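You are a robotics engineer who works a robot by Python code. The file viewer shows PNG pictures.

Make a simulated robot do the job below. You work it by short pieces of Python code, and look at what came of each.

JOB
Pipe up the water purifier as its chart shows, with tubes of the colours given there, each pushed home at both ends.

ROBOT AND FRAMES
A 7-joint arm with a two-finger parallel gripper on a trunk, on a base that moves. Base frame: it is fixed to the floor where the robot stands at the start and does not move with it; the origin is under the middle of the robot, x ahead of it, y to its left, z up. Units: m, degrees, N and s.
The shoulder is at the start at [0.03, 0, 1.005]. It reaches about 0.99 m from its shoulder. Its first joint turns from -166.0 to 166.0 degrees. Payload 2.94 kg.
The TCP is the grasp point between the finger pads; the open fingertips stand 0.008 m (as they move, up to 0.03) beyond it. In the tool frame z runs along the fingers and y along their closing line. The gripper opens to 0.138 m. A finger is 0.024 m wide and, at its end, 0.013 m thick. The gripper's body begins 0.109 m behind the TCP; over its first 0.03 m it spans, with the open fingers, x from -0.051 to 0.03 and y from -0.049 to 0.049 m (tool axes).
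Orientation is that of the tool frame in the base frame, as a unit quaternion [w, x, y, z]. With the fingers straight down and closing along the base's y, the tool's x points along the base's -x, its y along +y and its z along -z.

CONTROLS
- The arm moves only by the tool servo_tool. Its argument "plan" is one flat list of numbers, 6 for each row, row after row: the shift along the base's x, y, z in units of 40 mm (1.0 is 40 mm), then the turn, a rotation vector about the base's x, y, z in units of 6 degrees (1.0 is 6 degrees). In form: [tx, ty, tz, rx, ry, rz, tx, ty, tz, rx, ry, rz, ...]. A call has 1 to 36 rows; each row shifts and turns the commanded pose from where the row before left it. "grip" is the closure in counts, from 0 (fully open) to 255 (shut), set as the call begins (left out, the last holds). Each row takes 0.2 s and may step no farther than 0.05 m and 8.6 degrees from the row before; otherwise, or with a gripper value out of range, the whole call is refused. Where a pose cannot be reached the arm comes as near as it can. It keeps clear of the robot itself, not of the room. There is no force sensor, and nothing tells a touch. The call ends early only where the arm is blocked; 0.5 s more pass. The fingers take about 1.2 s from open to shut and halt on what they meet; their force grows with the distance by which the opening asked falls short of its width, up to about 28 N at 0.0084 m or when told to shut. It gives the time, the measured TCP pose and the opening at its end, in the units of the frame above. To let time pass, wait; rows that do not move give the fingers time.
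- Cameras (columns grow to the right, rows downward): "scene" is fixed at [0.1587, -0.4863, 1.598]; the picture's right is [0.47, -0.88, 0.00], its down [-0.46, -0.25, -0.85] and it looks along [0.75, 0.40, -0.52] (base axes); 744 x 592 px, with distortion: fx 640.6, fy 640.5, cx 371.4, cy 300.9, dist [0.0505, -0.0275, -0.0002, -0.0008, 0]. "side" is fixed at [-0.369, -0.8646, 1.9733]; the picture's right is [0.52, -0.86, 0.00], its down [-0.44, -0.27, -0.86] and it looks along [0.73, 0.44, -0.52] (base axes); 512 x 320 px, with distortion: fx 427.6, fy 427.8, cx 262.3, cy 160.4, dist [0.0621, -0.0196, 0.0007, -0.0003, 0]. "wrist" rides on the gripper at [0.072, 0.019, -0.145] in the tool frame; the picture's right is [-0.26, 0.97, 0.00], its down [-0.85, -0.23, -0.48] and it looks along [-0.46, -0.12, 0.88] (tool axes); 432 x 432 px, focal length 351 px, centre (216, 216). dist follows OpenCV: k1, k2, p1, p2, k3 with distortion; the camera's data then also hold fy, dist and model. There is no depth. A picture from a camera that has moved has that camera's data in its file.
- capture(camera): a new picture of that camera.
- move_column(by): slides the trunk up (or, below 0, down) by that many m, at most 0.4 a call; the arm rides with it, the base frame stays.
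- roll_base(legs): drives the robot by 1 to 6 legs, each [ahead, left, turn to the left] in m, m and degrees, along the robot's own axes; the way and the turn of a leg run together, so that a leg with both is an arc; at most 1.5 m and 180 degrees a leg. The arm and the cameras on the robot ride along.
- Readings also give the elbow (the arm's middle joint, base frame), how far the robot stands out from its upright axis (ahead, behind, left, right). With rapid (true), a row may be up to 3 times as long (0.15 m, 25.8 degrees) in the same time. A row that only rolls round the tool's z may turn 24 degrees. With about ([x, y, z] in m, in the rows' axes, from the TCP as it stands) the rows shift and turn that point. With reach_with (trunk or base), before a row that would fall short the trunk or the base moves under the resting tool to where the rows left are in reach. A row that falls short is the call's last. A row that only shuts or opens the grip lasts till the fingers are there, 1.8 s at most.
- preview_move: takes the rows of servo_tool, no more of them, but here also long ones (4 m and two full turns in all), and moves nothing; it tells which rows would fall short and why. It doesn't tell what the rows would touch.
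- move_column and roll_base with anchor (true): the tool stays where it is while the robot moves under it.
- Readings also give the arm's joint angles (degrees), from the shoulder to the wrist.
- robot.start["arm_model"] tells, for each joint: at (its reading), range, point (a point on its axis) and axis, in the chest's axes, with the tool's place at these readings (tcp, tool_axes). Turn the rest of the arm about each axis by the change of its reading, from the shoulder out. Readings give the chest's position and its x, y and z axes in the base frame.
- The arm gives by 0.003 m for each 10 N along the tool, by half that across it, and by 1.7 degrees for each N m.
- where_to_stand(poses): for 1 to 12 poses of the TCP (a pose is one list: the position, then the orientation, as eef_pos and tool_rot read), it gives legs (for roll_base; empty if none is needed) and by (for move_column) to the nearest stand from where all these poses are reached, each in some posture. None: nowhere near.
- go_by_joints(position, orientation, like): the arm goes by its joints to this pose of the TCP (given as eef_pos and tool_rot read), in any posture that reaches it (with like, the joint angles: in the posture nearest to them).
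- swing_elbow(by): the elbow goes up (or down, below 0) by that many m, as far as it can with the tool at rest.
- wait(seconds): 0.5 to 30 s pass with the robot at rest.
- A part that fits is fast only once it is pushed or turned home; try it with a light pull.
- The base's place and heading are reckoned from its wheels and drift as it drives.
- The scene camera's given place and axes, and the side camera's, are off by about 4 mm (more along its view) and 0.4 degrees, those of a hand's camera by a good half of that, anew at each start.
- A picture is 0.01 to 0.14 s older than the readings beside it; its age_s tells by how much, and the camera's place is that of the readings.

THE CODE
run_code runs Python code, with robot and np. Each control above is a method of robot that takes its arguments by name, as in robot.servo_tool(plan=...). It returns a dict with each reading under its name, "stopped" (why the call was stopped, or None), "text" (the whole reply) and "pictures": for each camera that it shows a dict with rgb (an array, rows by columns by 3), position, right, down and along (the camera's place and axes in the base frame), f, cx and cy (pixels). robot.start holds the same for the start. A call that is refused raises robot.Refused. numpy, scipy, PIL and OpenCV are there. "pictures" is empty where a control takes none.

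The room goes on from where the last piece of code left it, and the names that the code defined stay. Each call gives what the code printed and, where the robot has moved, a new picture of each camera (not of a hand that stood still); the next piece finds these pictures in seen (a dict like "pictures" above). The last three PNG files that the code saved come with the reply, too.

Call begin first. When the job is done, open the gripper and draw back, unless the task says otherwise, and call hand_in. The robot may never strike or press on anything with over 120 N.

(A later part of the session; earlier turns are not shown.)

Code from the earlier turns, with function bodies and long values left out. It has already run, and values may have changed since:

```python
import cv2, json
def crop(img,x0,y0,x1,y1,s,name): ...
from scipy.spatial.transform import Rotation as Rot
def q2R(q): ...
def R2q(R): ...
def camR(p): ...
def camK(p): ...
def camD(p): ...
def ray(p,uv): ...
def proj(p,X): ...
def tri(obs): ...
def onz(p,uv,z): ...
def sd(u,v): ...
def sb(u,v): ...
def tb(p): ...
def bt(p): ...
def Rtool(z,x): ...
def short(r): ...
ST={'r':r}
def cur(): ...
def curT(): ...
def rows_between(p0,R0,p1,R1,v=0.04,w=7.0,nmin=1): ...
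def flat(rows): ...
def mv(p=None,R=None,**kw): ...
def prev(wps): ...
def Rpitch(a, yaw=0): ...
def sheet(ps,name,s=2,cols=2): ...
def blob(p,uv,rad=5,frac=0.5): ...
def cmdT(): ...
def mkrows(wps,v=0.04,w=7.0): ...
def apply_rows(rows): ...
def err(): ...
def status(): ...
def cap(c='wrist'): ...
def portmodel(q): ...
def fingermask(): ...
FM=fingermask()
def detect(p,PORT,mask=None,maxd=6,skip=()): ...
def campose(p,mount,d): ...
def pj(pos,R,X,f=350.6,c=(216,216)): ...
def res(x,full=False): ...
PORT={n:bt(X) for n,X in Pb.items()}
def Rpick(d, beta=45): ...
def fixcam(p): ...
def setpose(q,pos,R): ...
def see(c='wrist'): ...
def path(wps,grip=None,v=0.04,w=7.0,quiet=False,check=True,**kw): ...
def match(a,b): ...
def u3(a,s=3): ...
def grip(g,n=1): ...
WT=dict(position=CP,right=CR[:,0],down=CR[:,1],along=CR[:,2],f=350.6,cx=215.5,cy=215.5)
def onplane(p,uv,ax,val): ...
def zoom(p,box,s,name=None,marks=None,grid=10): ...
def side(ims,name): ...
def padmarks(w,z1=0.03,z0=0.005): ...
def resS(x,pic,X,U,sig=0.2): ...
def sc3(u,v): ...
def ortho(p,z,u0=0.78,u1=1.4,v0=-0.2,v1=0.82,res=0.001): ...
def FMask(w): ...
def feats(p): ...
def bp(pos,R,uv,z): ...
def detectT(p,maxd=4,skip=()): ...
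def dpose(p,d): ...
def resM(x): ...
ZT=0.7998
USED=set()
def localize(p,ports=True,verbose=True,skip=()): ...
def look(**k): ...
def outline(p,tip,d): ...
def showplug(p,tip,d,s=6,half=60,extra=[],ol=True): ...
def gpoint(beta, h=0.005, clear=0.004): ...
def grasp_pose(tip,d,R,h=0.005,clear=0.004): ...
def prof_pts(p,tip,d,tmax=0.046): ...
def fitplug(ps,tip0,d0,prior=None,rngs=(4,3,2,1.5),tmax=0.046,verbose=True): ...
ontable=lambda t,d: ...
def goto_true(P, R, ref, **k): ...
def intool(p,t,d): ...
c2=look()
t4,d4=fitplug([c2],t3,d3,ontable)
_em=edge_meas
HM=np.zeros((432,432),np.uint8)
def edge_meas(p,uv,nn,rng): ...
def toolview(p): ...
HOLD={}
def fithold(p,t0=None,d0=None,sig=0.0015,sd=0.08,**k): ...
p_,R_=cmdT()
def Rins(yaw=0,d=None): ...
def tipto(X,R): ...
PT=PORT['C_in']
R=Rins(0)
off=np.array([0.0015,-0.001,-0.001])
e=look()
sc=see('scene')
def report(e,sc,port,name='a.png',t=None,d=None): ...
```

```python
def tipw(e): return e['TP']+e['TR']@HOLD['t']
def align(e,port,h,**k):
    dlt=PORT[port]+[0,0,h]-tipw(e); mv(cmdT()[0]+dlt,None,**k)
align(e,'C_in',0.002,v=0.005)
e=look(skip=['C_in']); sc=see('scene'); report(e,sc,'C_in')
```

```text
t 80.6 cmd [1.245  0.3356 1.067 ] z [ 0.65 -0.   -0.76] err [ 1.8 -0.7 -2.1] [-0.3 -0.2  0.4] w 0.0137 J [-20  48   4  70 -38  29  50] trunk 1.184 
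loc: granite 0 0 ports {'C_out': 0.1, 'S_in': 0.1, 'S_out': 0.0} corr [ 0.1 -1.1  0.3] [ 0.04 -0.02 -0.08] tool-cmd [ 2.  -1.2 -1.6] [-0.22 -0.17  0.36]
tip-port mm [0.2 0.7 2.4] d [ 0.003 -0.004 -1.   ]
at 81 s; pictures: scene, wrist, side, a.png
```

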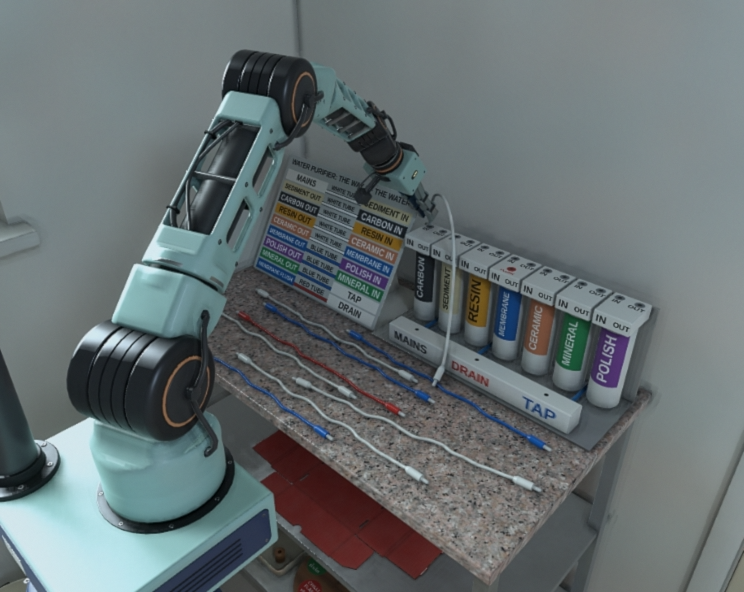

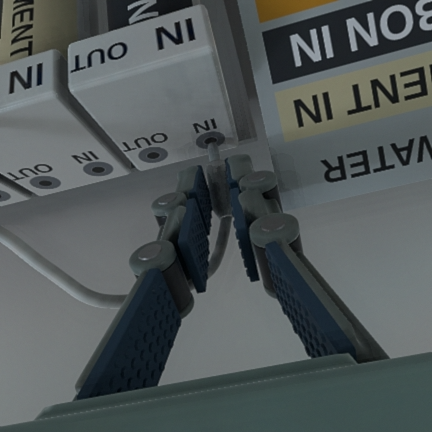

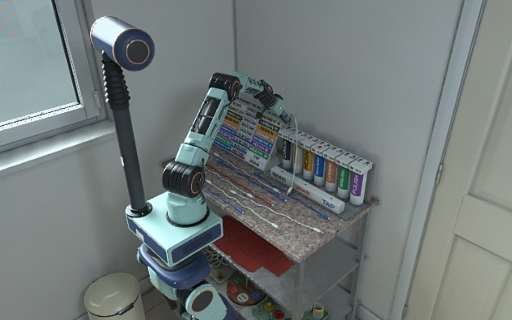

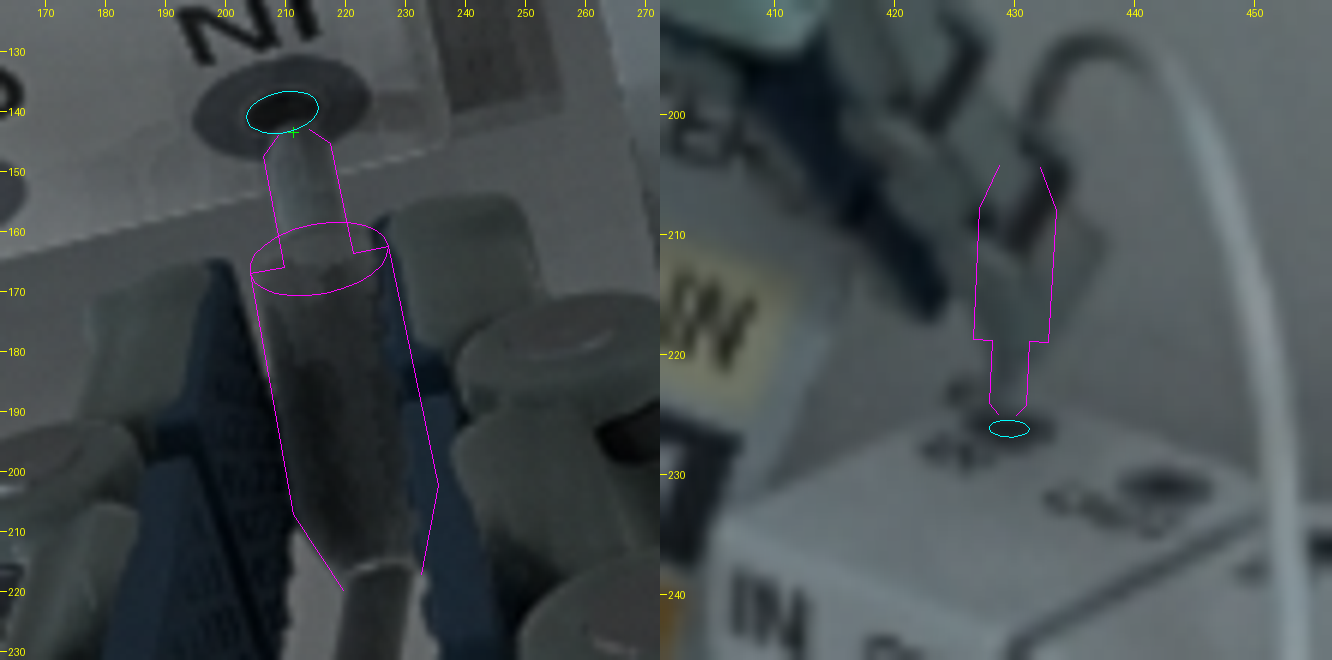

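```python
align(e,'C_in',-0.002,v=0.003)
ims=[]
for k in range(4):
    if k: mv(cmdT()[0]+[0,0,-0.003],None,v=0.003)
    e=look(skip=['C_in']); print('tip-port',((tipw(e)-PORT['C_in'])*1000).round(1)); ims.append(showplug(e,tipw(e),e['TR']@HOLD['d'],4,52))
side(ims,'a.png')
```

```text
t 85.7 cmd [1.2449 0.335  1.0627] z [ 0.65 -0.   -0.76] err [ 2.7 -1.2 -1.7] [-0.3 -0.2  0.4] w 0.0137 J [-20  48   4  70 -38  28  50] trunk 1.184 
loc: granite 0 0 ports {'C_out': 0.0, 'S_in': 0.0, 'S_out': 0.0} corr [ 0.  -0.5  0. ] [ 0.02 -0.   -0.05] tool-cmd [ 1.8 -1.4 -2.1] [-0.19 -0.15  0.28]
tip-port [-0.2 -0.2 -2.5]
t 86.8 cmd [1.2449 0.335  1.0597] z [ 0.65 -0.   -0.76] err [ 2.4 -0.5 -0.8] [-0.2 -0.3  0.4] w 0.0137 J [-20  48   4  71 -39  28  51] trunk 1.184 
loc: granite 0 0 ports {'C_out': 0.1, 'S_in': 0.0, 'S_out': 0.0} corr [-0.  -0.5 -0.1] [ 0.06  0.01 -0.17] tool-cmd [ 2.2 -1.5 -0.8] [-0.25 -0.26  0.19]
tip-port [ 0.3 -0.4 -4.1]
t 87.2 cmd [1.2449 0.335  1.0567] z [ 0.65 -0.   -0.76] err [ 2.7 -0.2  0.6] [-0.2 -0.4  0.4] w 0.0137 J [-21  48   3  71 -39  27  51] trunk 1.184 
loc: granite 0 0 ports {'C_out': 0.1, 'S_in': 0.1, 'S_out': 0.0} corr [-0.1 -1.   0.4] [ 0.   -0.01 -0.12] tool-cmd [ 1.8 -1.5  0.6] [-0.24 -0.42  0.3 ]
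tip-port [ 0.  -0.3 -5.7]
t 87.7 cmd [1.2449 0.335  1.0537] z [ 0.65 -0.   -0.76] err [ 1.6 -0.4  0.3] [-0.2 -0.5  0.4] w 0.0137 J [-21  48   3  71 -39  27  51] trunk 1.184 
loc: granite 0 0 ports {'C_out': 0.1, 'S_in': 0.1, 'S_out': 0.0} corr [-0.1 -0.7  0.1] [ 0.01 -0.   -0.08] tool-cmd [ 1.8 -1.5  0.6] [-0.24 -0.48  0.33]
tip-port [ 0.1 -0.4 -8.7]
at 88 s; pictures: scene, wrist, side, a.png
```

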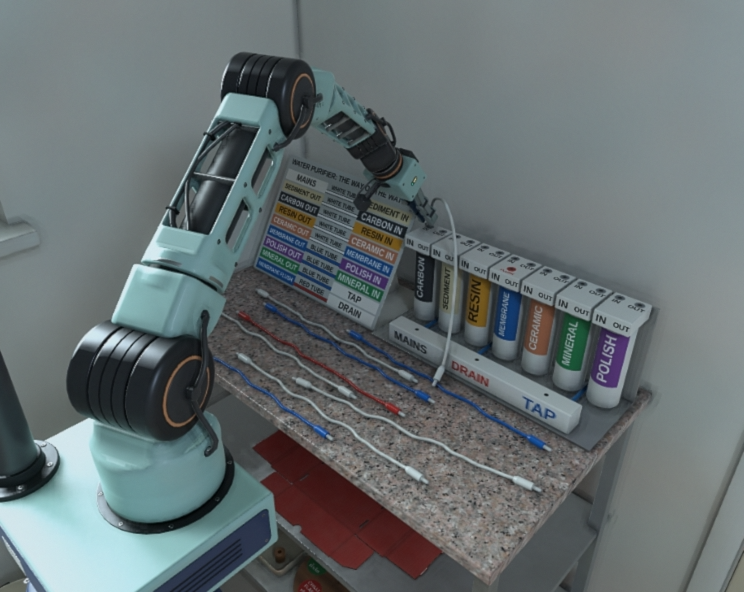

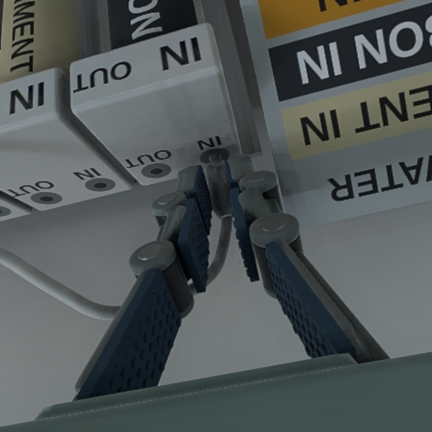

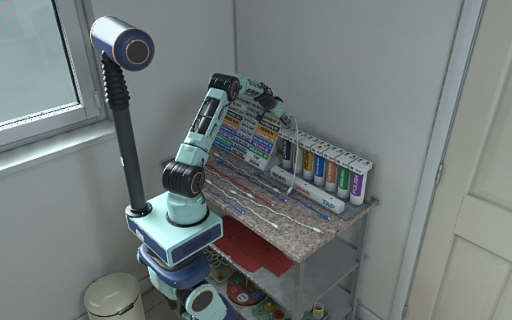

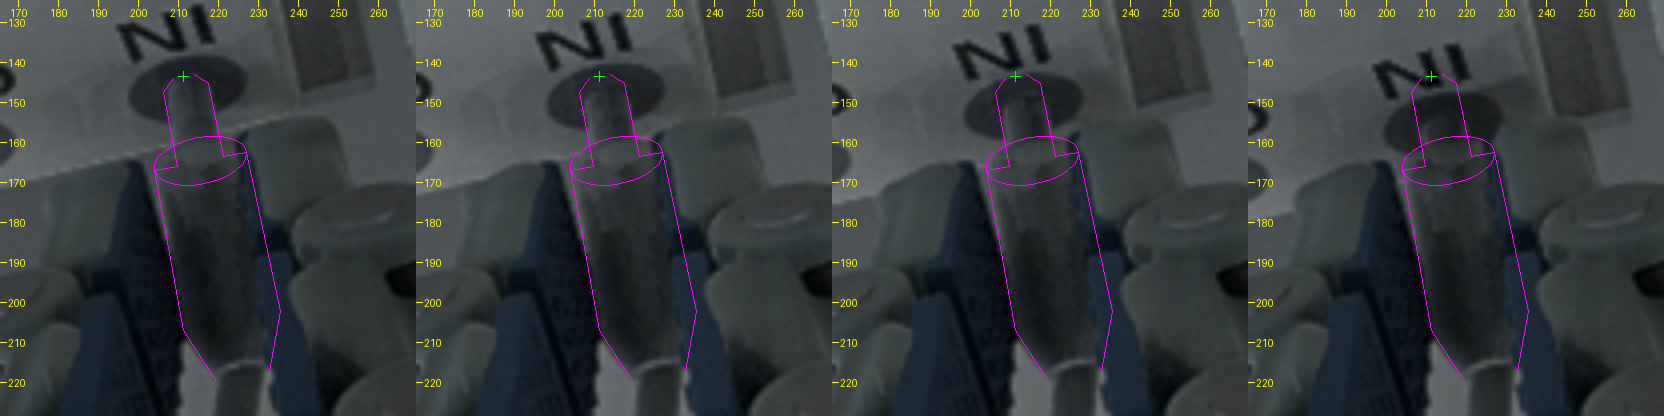

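```python
ims=[]
for k in range(4):
    mv(cmdT()[0]+[0,0,-0.0025],None,v=0.003)
    e=look(skip=['C_in']); print('tip-port',((tipw(e)-PORT['C_in'])*1000).round(1)); ims.append(showplug(e,tipw(e),e['TR']@HOLD['d'],4,52))
    if e['off'][2]>0.0035: break
side(ims,'a.png')
```

```text
t 88.3 cmd [1.2449 0.335  1.0512] z [ 0.65 -0.   -0.76] err [ 1.5 -0.4  2.3] [-0.3 -0.5  0.6] w 0.0137 J [-21  48   3  71 -39  27  52] trunk 1.184 
loc: granite 0 0 ports {'C_out': 0.1, 'S_in': 0.1, 'S_out': 0.0} corr [ 0.  -0.5 -0.1] [ 0.05  0.   -0.16] tool-cmd [ 1.7 -1.5  2.6] [-0.27 -0.59  0.39]
tip-port [ 0.1 -0.4 -9.2]
t 88.8 cmd [1.2449 0.335  1.0487] z [ 0.65 -0.   -0.76] err [ 2.3 -0.3  4.4] [-0.2 -0.7  0.5] w 0.0137 J [-21  48   3  71 -39  26  52] trunk 1.184 
loc: granite 0 0 ports {'C_out': 0.0, 'S_in': 0.1, 'S_out': 0.0} corr [-0.2 -0.9 -0.1] [-0.    0.01 -0.06] tool-cmd [ 1.7 -1.7  4. ] [-0.11 -0.73  0.44]
tip-port [  0.2  -0.4 -10.2]
at 89 s; pictures: scene, wrist, side, a.png
```

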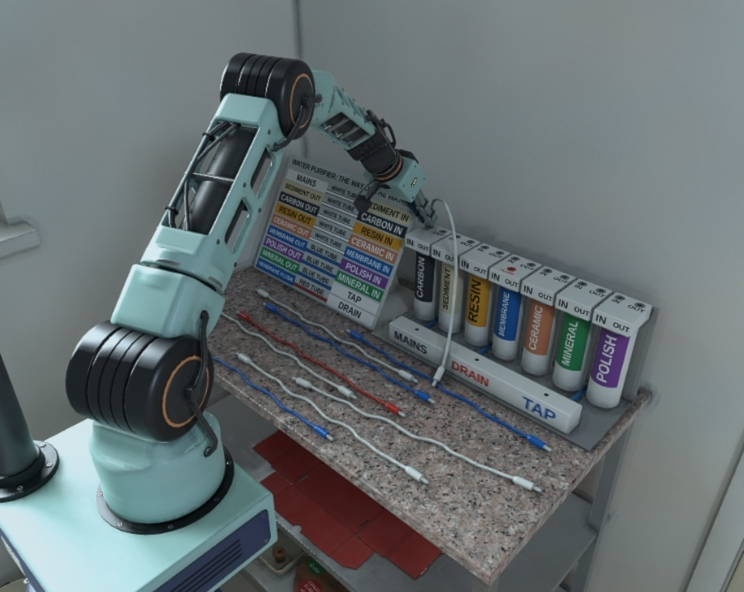

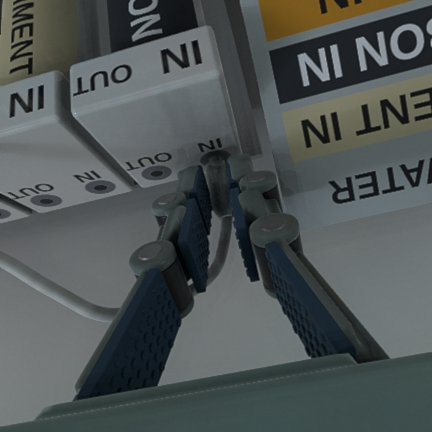

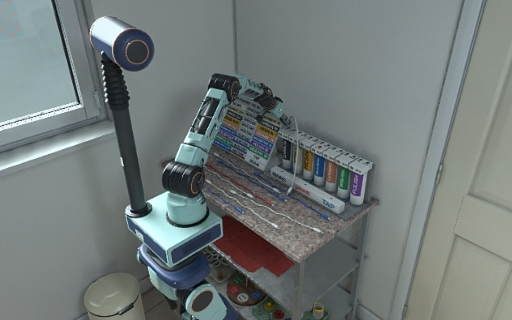

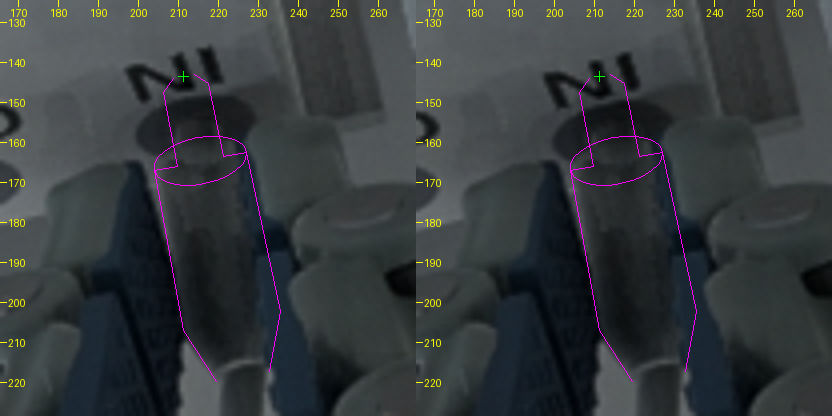

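```python
ims=[]
for k in range(3):
    mv(cmdT()[0]+[0,0,-0.002],None,v=0.003)
    e=look(skip=['C_in']); print('tip-port',((tipw(e)-PORT['C_in'])*1000).round(1)); ims.append(showplug(e,tipw(e),e['TR']@HOLD['d'],5,52))
    if e['off'][2]>0.007: break
side(ims,'a.png')
```

```text
t 89.2 cmd [1.2449 0.335  1.0467] z [ 0.65 -0.   -0.76] err [ 2.1 -0.3  5.9] [-0.2 -0.9  0.4] w 0.0137 J [-21  48   2  72 -39  26  52] trunk 1.184 
loc: granite 0 0 ports {'C_out': 0.0, 'S_in': 0.0, 'S_out': 0.0} corr [ 0.  -1.1 -0.2] [ 0.02  0.01 -0.04] tool-cmd [ 1.6 -1.7  5.5] [-0.11 -0.92  0.36]
tip-port [  0.3  -0.4 -10.6]
t 89.6 cmd [1.2449 0.335  1.0447] z [ 0.65 -0.   -0.76] err [ 1.6 -0.9  7.1] [-0.1 -1.   0.5] w 0.0137 J [-21  48   2  72 -39  26  52] trunk 1.184 
loc: granite 0 0 ports {'C_out': 0.0, 'S_in': 0.1, 'S_out': 0.0} corr [ 0.1 -0.7  0.1] [-0.   -0.01 -0.04] tool-cmd [ 1.4 -1.7  7.2] [-0.08 -0.98  0.46]
tip-port [  0.1  -0.3 -10.8]
at 90 s; pictures: scene, wrist, side, a.png
```

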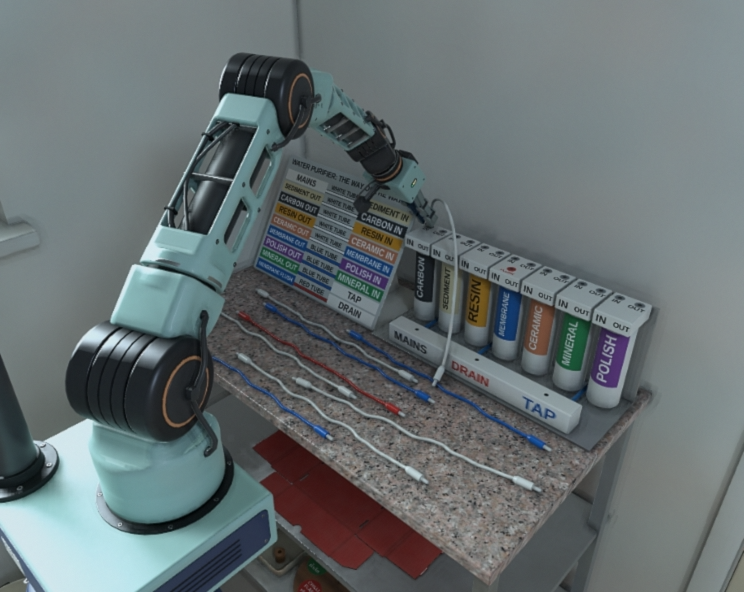

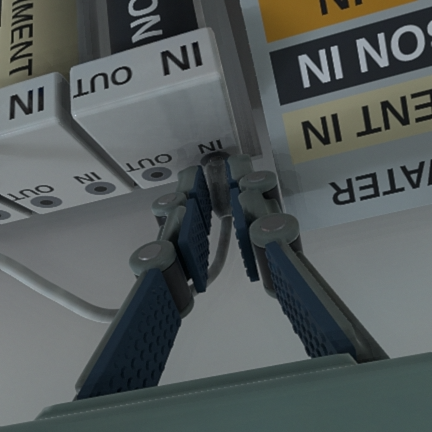

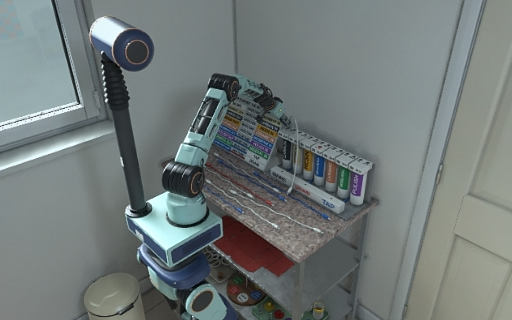

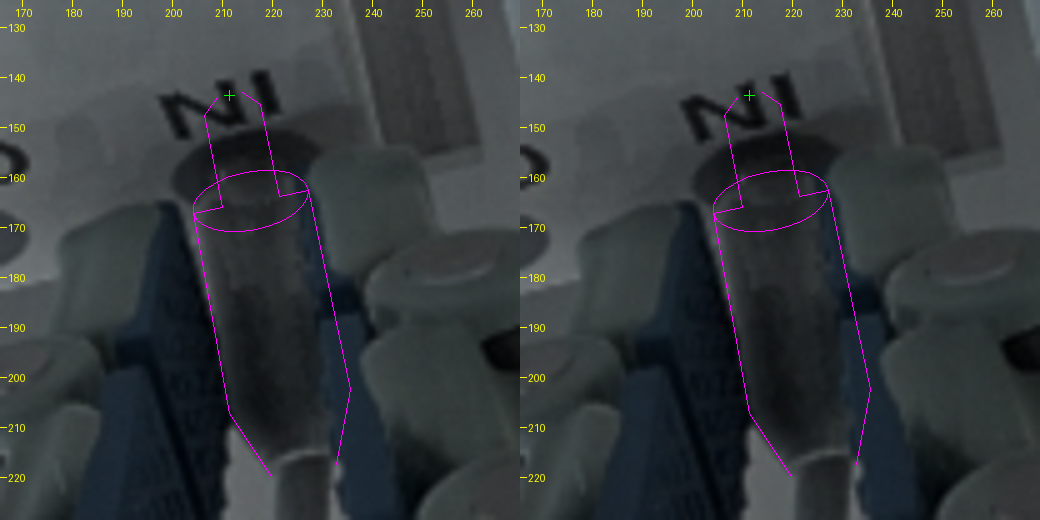

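```python
def enh(p,box,lo=1,hi=99.5):
    q=dict(p); x0,y0,x1,y1=[int(a) for a in box]; a=p['rgb'].astype(float); w=a[max(0,y0):y1,max(0,x0):x1]
    l,h=np.percentile(w,[lo,hi]); q['rgb']=(np.clip((a-l)/(h-l),0,1)**0.8*255).astype(np.uint8); return q
mv(cmdT()[0]+[0,0,0.008],None,v=0.003)
e=look(skip=['C_in']); print('tip-port',((tipw(e)-PORT['C_in'])*1000).round(1))
scs=[see('scene') for _ in range(4)]; sc=dict(scs[0]); sc['rgb']=np.mean([s['rgb'] for s in scs],0).astype(np.uint8)
bx=(185,135,245,195); c=proj(sc,PORT['C_in']); b2=(c[0]-18,c[1]-25,c[0]+18,c[1]+11)
side([zoom(enh(e,bx),bx,12),zoom(enh(sc,b2),b2,20)],'a.png')
```

```text
t 90.4 cmd [1.2449 0.335  1.0527] z [ 0.65 -0.   -0.76] err [ 2.  -0.8 -0.8] [-0.3 -0.3  0.5] w 0.0137 J [-21  48   3  71 -39  27  51] trunk 1.183 
loc: granite 0 0 ports {'C_out': 0.1, 'S_in': 0.2, 'S_out': 0.0} corr [ 0.1 -0.5 -0.3] [ 0.04  0.01 -0.04] tool-cmd [ 2.1 -1.6 -0.9] [-0.24 -0.31  0.36]
tip-port [  0.2  -0.4 -11.2]
at 90 s; pictures: scene, wrist, side, a.png
```

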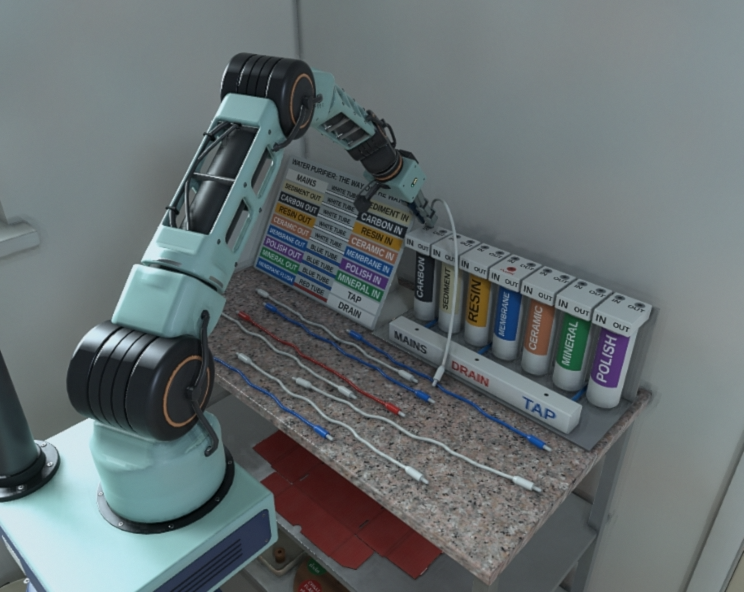

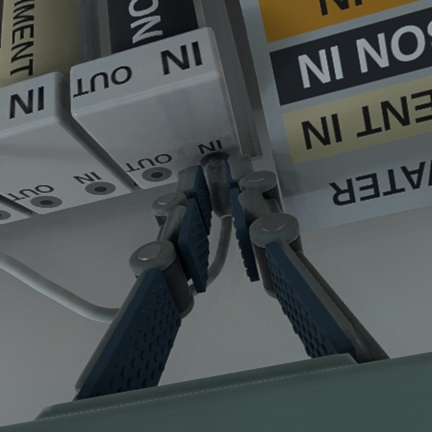

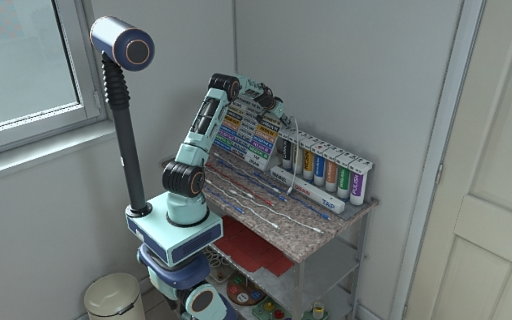

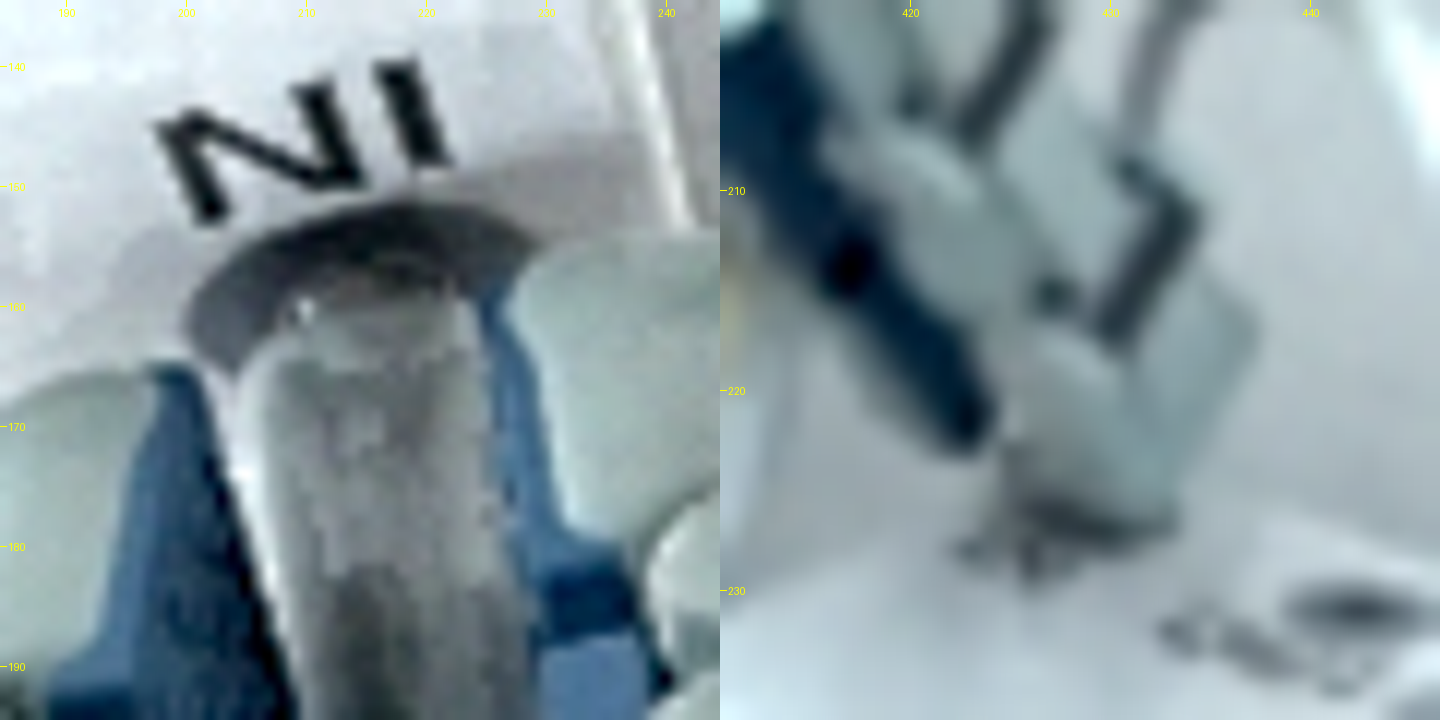

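```python
def depth(port,v=False):
    e=look(skip=[port],verbose=v); print('t',ST['r']['time'],'tip-port',((tipw(e)-PORT[port])*1000).round(2),'off',(e['off']*1000).round(1),e['offR'].round(2)); return e
def wait(s): ST['r']=robot.wait(seconds=s)
mv(cmdT()[0]+[0,0,-0.006],None,v=0.002); e=depth('C_in'); E=[e]
wait(2); e=depth('C_in')
mv(cmdT()[0]+[0,0,-0.003],None,v=0.002); e=depth('C_in')
wait(2); e=depth('C_in'); E.append(e)
bx=(185,135,245,235)
side([zoom(enh(e,bx),bx,8,marks=outline(toolview(e),HOLD['t'],HOLD['d'])) for e in E],'a.png')
```

```text
t 91.4 cmd [1.2449 0.335  1.0467] z [ 0.65 -0.   -0.76] err [ 1.7 -0.   5. ] [-0.2 -0.7  0.4] w 0.0137 J [-21  48   2  71 -39  26  52] trunk 1.184 
t 91.4 tip-port [  0.24  -0.38 -12.  ] off [ 1.7 -1.7  4.2] [-0.11 -0.74  0.32]
t 93.4 tip-port [  0.2   -0.37 -12.36] off [ 1.7 -1.6  3.8] [-0.12 -0.73  0.33]
t 94.3 cmd [1.2449 0.335  1.0437] z [ 0.65 -0.   -0.76] err [ 1.  -1.1  4.3] [-0.2 -0.7  0.4] w 0.0137 J [-22  49   2  72 -39  26  52] trunk 1.184 
t 94.3 tip-port [ -0.08  -0.2  -14.84] off [ 1.4 -1.4  4.3] [-0.21 -0.77  0.36]
t 96.3 tip-port [ -0.1   -0.19 -14.84] off [ 1.4 -1.4  4.3] [-0.22 -0.78  0.37]
at 96 s; pictures: scene, wrist, side, a.png
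```

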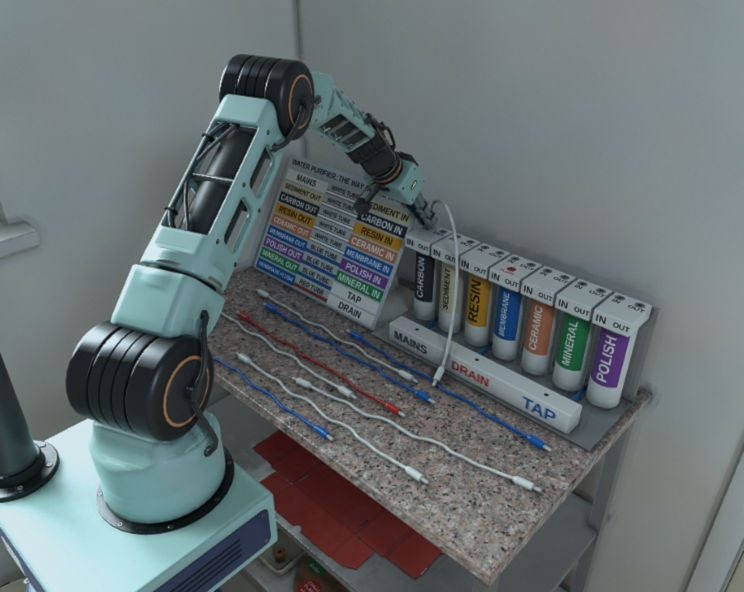

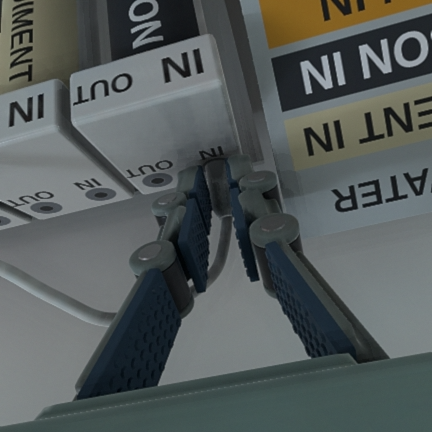

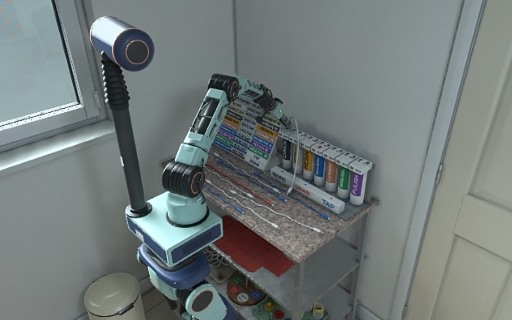

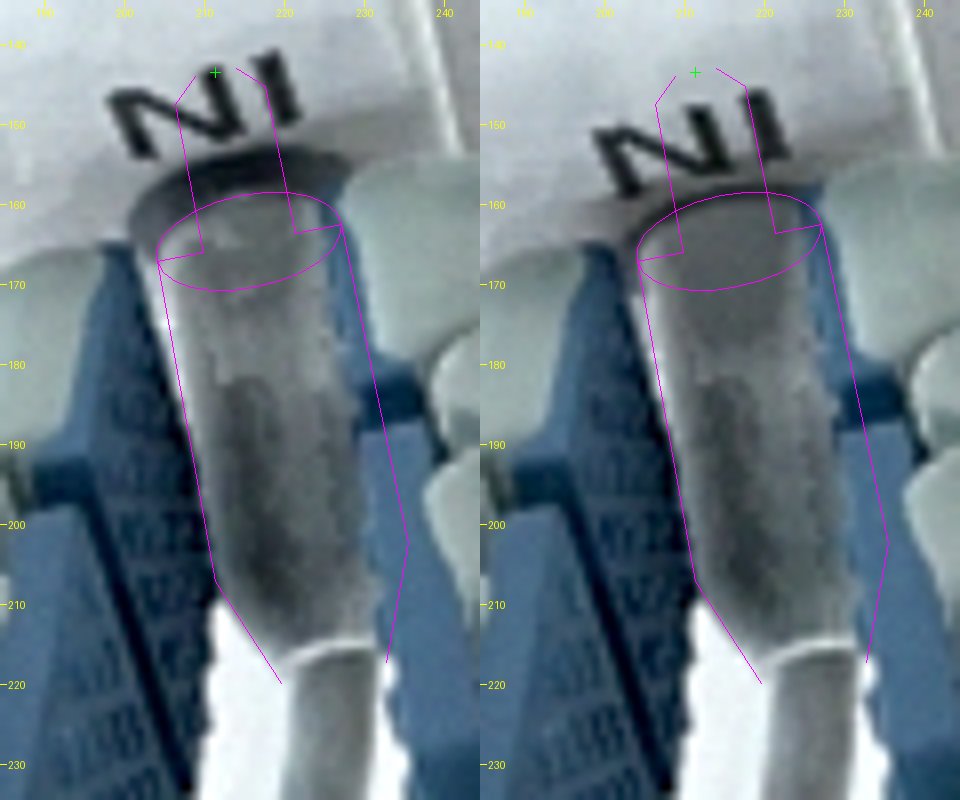

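```python
mv(cmdT()[0]+[0,0,-0.002],None,v=0.002); wait(1); e=depth('C_in')
mv(cmdT()[0]+[0,0,0.008],None,v=0.002); e=depth('C_in')
mv(cmdT()[0]+[0,0,0.002],None,v=0.002); wait(1); e=depth('C_in')
mv(cmdT()[0]+[0,0,-0.002],None,v=0.002); e=depth('C_in')
```

```text
t 96.6 cmd [1.2449 0.335  1.0417] z [ 0.65 -0.   -0.76] err [ 1.  -1.1  6.2] [-0.1 -0.9  0.3] w 0.0137 J [-22  49   2  72 -39  26  53] trunk 1.184 
t 97.6 tip-port [  0.12  -0.25 -14.85] off [ 1.4 -1.5  6.2] [-0.17 -0.99  0.34]
t 98.7 cmd [1.2449 0.335  1.0497] z [ 0.65 -0.   -0.76] err [ 1.4 -1.  -1.6] [-0.2 -0.3  0.4] w 0.0137 J [-21  49   3  71 -39  26  52] trunk 1.184 
t 98.7 tip-port [ -0.12  -0.19 -14.83] off [ 1.8 -1.4 -1.5] [-0.26 -0.29  0.36]
t 99.2 cmd [1.2449 0.335  1.0517] z [ 0.65 -0.   -0.76] err [ 2.1 -1.5 -3.1] [-0.3 -0.   0.4] w 0.0137 J [-21  49   3  71 -39  27  51] trunk 1.184 
t 100.2 tip-port [ -0.18  -0.2  -14.79] off [ 2.1 -1.3 -3.3] [-0.31  0.16  0.3 ]
t 100.6 cmd [1.2449 0.335  1.0497] z [ 0.65 -0.   -0.76] err [ 2.2 -1.5 -1. ] [-0.3  0.1  0.4] w 0.0137 J [-21  49   3  70 -38  27  51] trunk 1.184 
t 100.6 tip-port [ -0.19  -0.22 -14.77] off [ 2.1 -1.4 -1.3] [-0.28  0.14  0.32]
at 101 s; pictures: scene, wrist, side
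```

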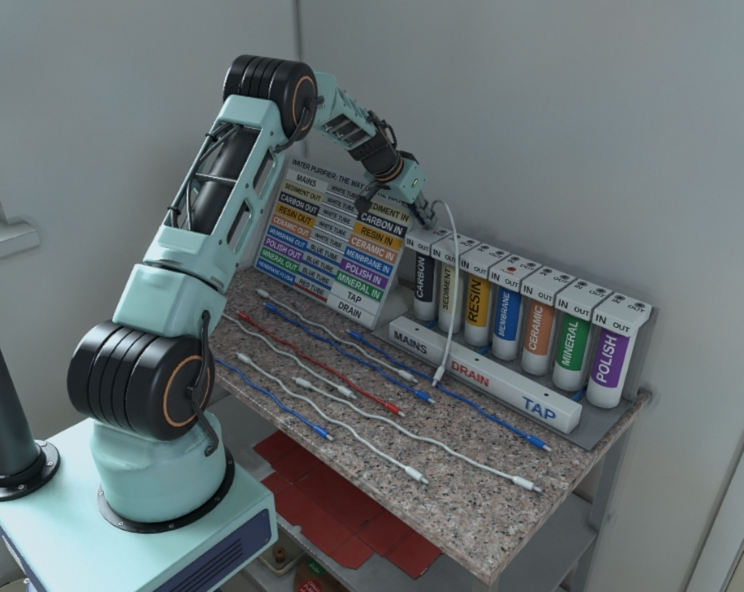

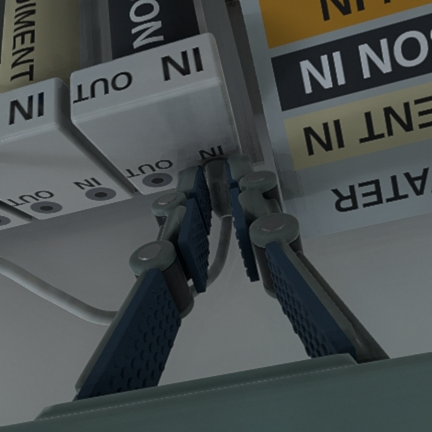

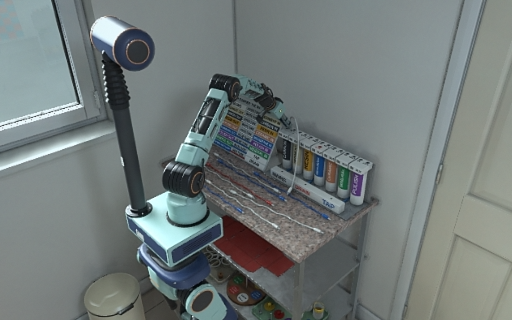

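```python
grip(214); USED.add('C_in')
p_,R_=cmdT()
path([(p_+[-0.03,0,0.01],None,0.01),(p_+[-0.12,0,0.05],None,0.025)])
e=look(); sc=see('scene')
side([zoom(e,(130,80,330,250),4),zoom(sc,(380,160,520,420),3,grid=20)],'a.png')
```

```text
grip 214 w 0.022 
t 103.4 cmd [1.1249 0.335  1.0997] z [ 0.65 -0.   -0.76] err [ 0.9 -0.8 -2.2] [-0.3 -0.   0.4] w 0.022 J [-31  29  -4  98 -45  23  64] trunk 1.184 
loc: granite 0 0 ports {'S_out': 0.1, 'R_in': 0.1, 'R_out': 0.1, 'M_in': 0.1} corr [-0.1 -0.5  0.2] [-0.04 -0.01 -0.05] tool-cmd [ 1.1 -1.4 -1.6] [-0.35 -0.07  0.32]
at 103 s; pictures: scene, wrist, side, a.png
```

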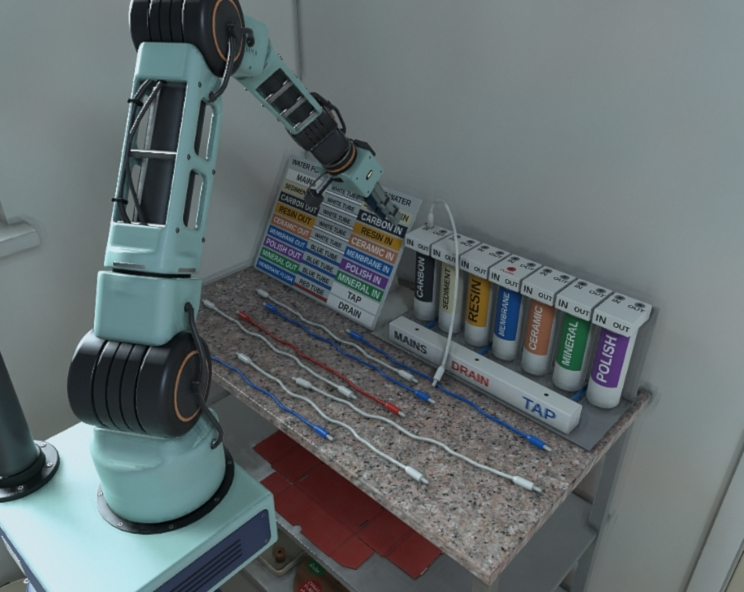

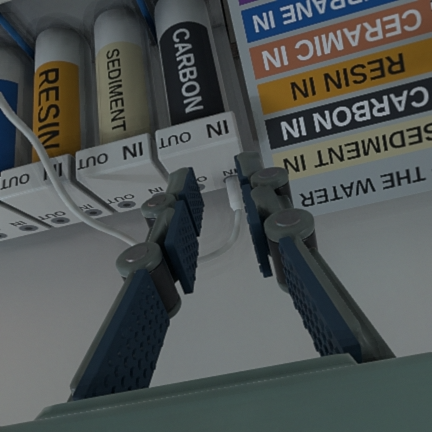

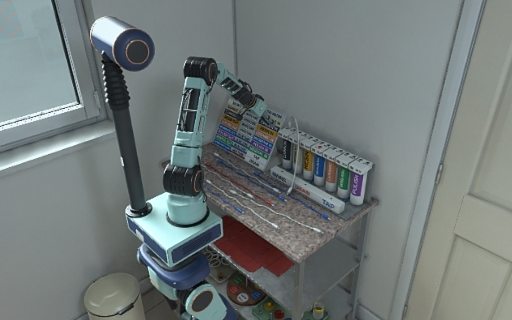

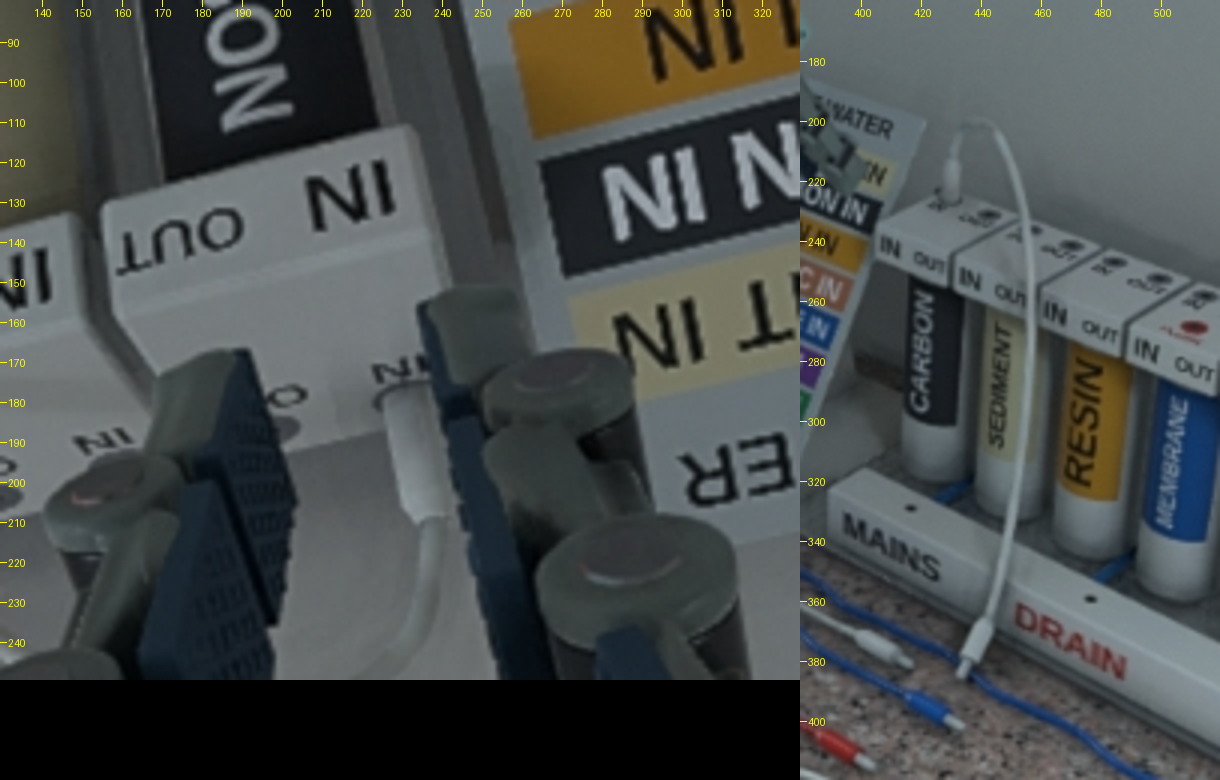

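```python
ft=onz(sc,(434,386),ZT+0.003); print(ft)
def viewpose(X,R,dist=0.27,px=(216,120)):
    o,dd=ray(WT,px); return np.array(X)-R@(o+dd*dist)
R=Rpitch(20,0); Pv=viewpose(ft+[0,0,0.02],R,0.28,(216,130)); print(Pv)
path([([1.02,0.25,1.05],Rpitch(30,0)),(Pv,R)])
a=look(); sc=see('scene')
side([zoom(a,(140,60,300,220),5),zoom(sc,(410,345,470,405),12)],'a.png')
```

```text
[1.0719 0.1491 0.8028]
[1.0315 0.15   0.9409]
t 105.4 cmd [1.0315 0.15   0.9409] z [ 0.34 -0.   -0.94] err [ 2.9 -2.  -1.4] [-0.   0.   0.4] w 0.022 J [  2  33  11 114 -29  15  32] trunk 1.184 
loc: granite 515 476 ports {'MAINS': 0.1, 'TAP': 0.0} corr [ 0.5 -0.9  0.7] [0.06 0.04 0.06] tool-cmd [ 3.5 -2.4 -1.3] [0.03 0.15 0.44]
at 105 s; pictures: scene, wrist, side, a.png
```

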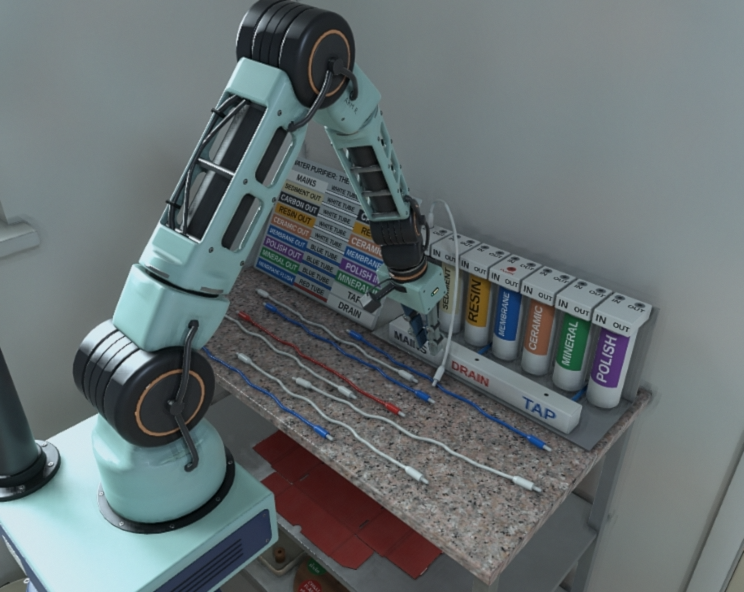

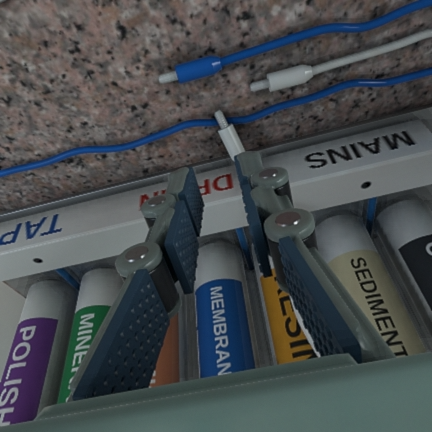

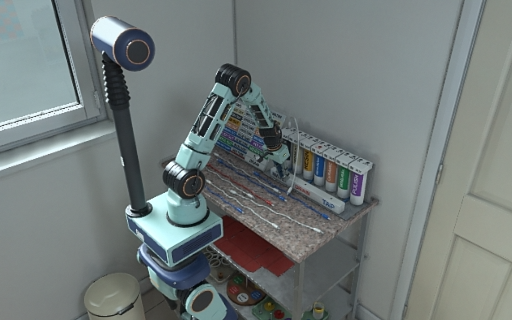

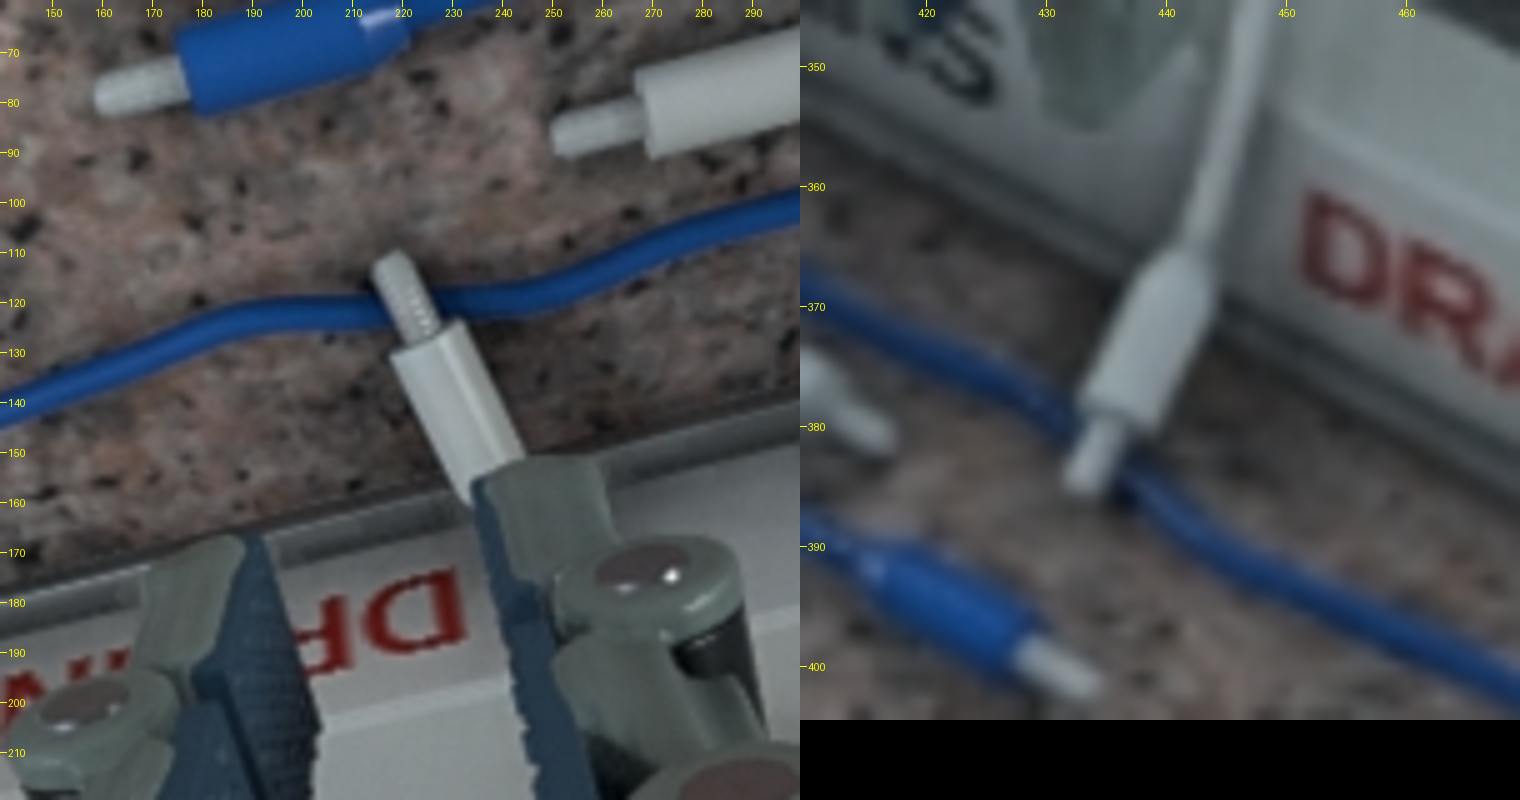

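```python
def HMask(w):
    m=np.zeros((432,432),np.uint8); k=(w-0.0137)*950
    if w>0.1: return FM
    cv2.fillPoly(m,[np.array([(223+k,154),(235+k,149),(255+k,149),(285+k,175),(310+k,235),(410,350),(305,365),(246+k,285),(231+k,215),(225+k,180)],np.int32)],1)
    if w>0.016: cv2.fillPoly(m,[np.array([(58,380),(112-k,250),(145-k,190),(175-k,165),(203-k,163),(214-k,205),(209-k,295),(160,390)],np.int32)],1)
    cv2.fillPoly(m,[np.array([(0,415),(45,398),(350,350),(365,358),(432,348),(432,432),(0,432)])],1)
    return m
def edge_meas(p,uv,nn,rng):
    e,w=_em(p,uv,nn,rng)
    if p.get('cam','wrist')=='wrist':
        iu=np.clip(np.round(uv).astype(int),0,431); w=w*(1-HMask(p['w'])[iu[:,1],iu[:,0]])
    return e,w
def init2(obs):
    # obs: list of (pic, tip px, px of a point further back on the axis)
    t,e=tri([(p,a) for p,a,b in obs]); N=[np.cross(ray(p,a)[1],ray(p,b)[1]) for p,a,b in obs]; N=[n/np.linalg.norm(n) for n in N]
    d=np.linalg.svd(np.array(N))[2][-1]; p,a,b=obs[0]
    if (proj(p,t-0.02*d)-proj(p,t))@(np.array(b)-a)<0: d=-d
    print('init',t,d.round(2),e); return t,d
tip,d=init2([(a,(216.5,111),(238,154)),(sc,(433,385),(442,366))])
tip,d=fitplug([a,sc],tip,d); fitplug([a],tip,d)
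side([showplug(a,tip,d,6,50),showplug(sc,tip,d,12,25)],'a.png')
def Rgrasp(d,beta,toward):
    # tool z = d turned by beta toward 'toward' (the side away from the camera)
    d=np.array(d,float); n=np.array(toward,float); n=n-d*(n@d); n/=np.linalg.norm(n); b=np.radians(beta)
    return Rtool(d*np.cos(b)+n*np.sin(b), d*np.sin(b)-n*np.cos(b))
R=Rgrasp(d,45,[1,0.2,0]); print(R.T)
```

```text
init [1.0693 0.1502 0.8058] [-0.88 -0.22 -0.42] [array([-0.1,  0.7]), array([-0.2,  0.2])]
plug tip [1.0703 0.1508 0.805 ] d [-0.882 -0.211 -0.421] inl 74/100
plug tip [1.0704 0.1505 0.803 ] d [-0.8   -0.219 -0.558] inl 39/50
[[-0.9268 -0.1576  0.3408]
 [-0.1955  0.9775 -0.0796]
 [-0.3206 -0.1404 -0.9367]]
at 105 s; pictures: a.png
```

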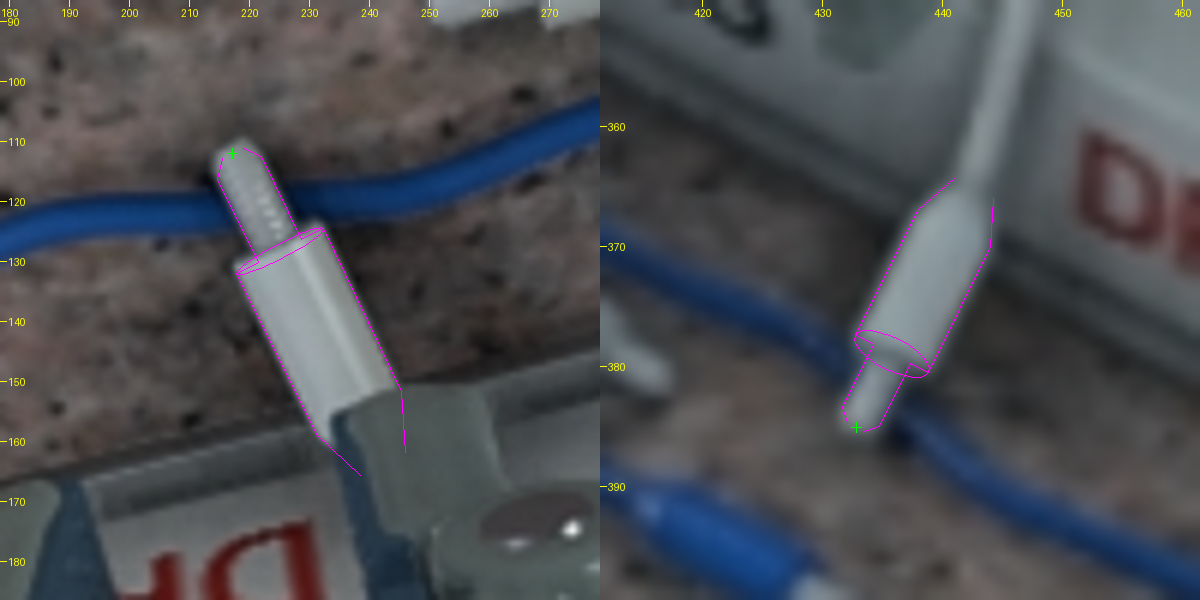

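```python
R=Rgrasp(d,62,[0,0,-1]); print(R.T)
P,g,dt=grasp_pose(tip,d,R,h=0.010); print(P,g,dt)
grip(200)
goto_true(P-0.035*R[:,2],R,a,v=0.02,w=5); b=look(); sc=see('scene')
tip2,d2=fitplug([b,sc],tip,d); print(intool(b,tip2,d2))
side([showplug(b,tip2,d2,6,60),showplug(sc,tip2,d2,12,25)],'a.png')
```

```text
[[-0.9712 -0.232   0.0537]
 [-0.2324  0.9726 -0.    ]
 [-0.0522 -0.0125 -0.9986]]
[1.099  0.1576 0.8421] [0.0275 0.     0.0387] [0.8829 0.     0.4695]
grip 200 w 0.0299 
t 108.1 cmd [1.0974 0.1605 0.8784] z [-0.05 -0.01 -1.  ] err [ 1.7 -2.7 -1.9] [0.2 0.2 0.2] w 0.0299 J [  8  61  24  71 -26  56   7] trunk 1.184 
loc: granite 396 364 ports {'MAINS': 0.0} corr [ 0.9 -0.1  1.1] [-0.08  0.04 -0.07] tool-cmd [ 2.9 -2.4 -1.1] [0.09 0.24 0.22]
plug tip [1.0693 0.1504 0.8046] d [-0.881 -0.214 -0.422] inl 91/100
(array([ 0.0279, -0.0005,  0.0744]), array([ 0.8819, -0.0076,  0.4714]))
at 108 s; pictures: scene, wrist, side, a.png
```

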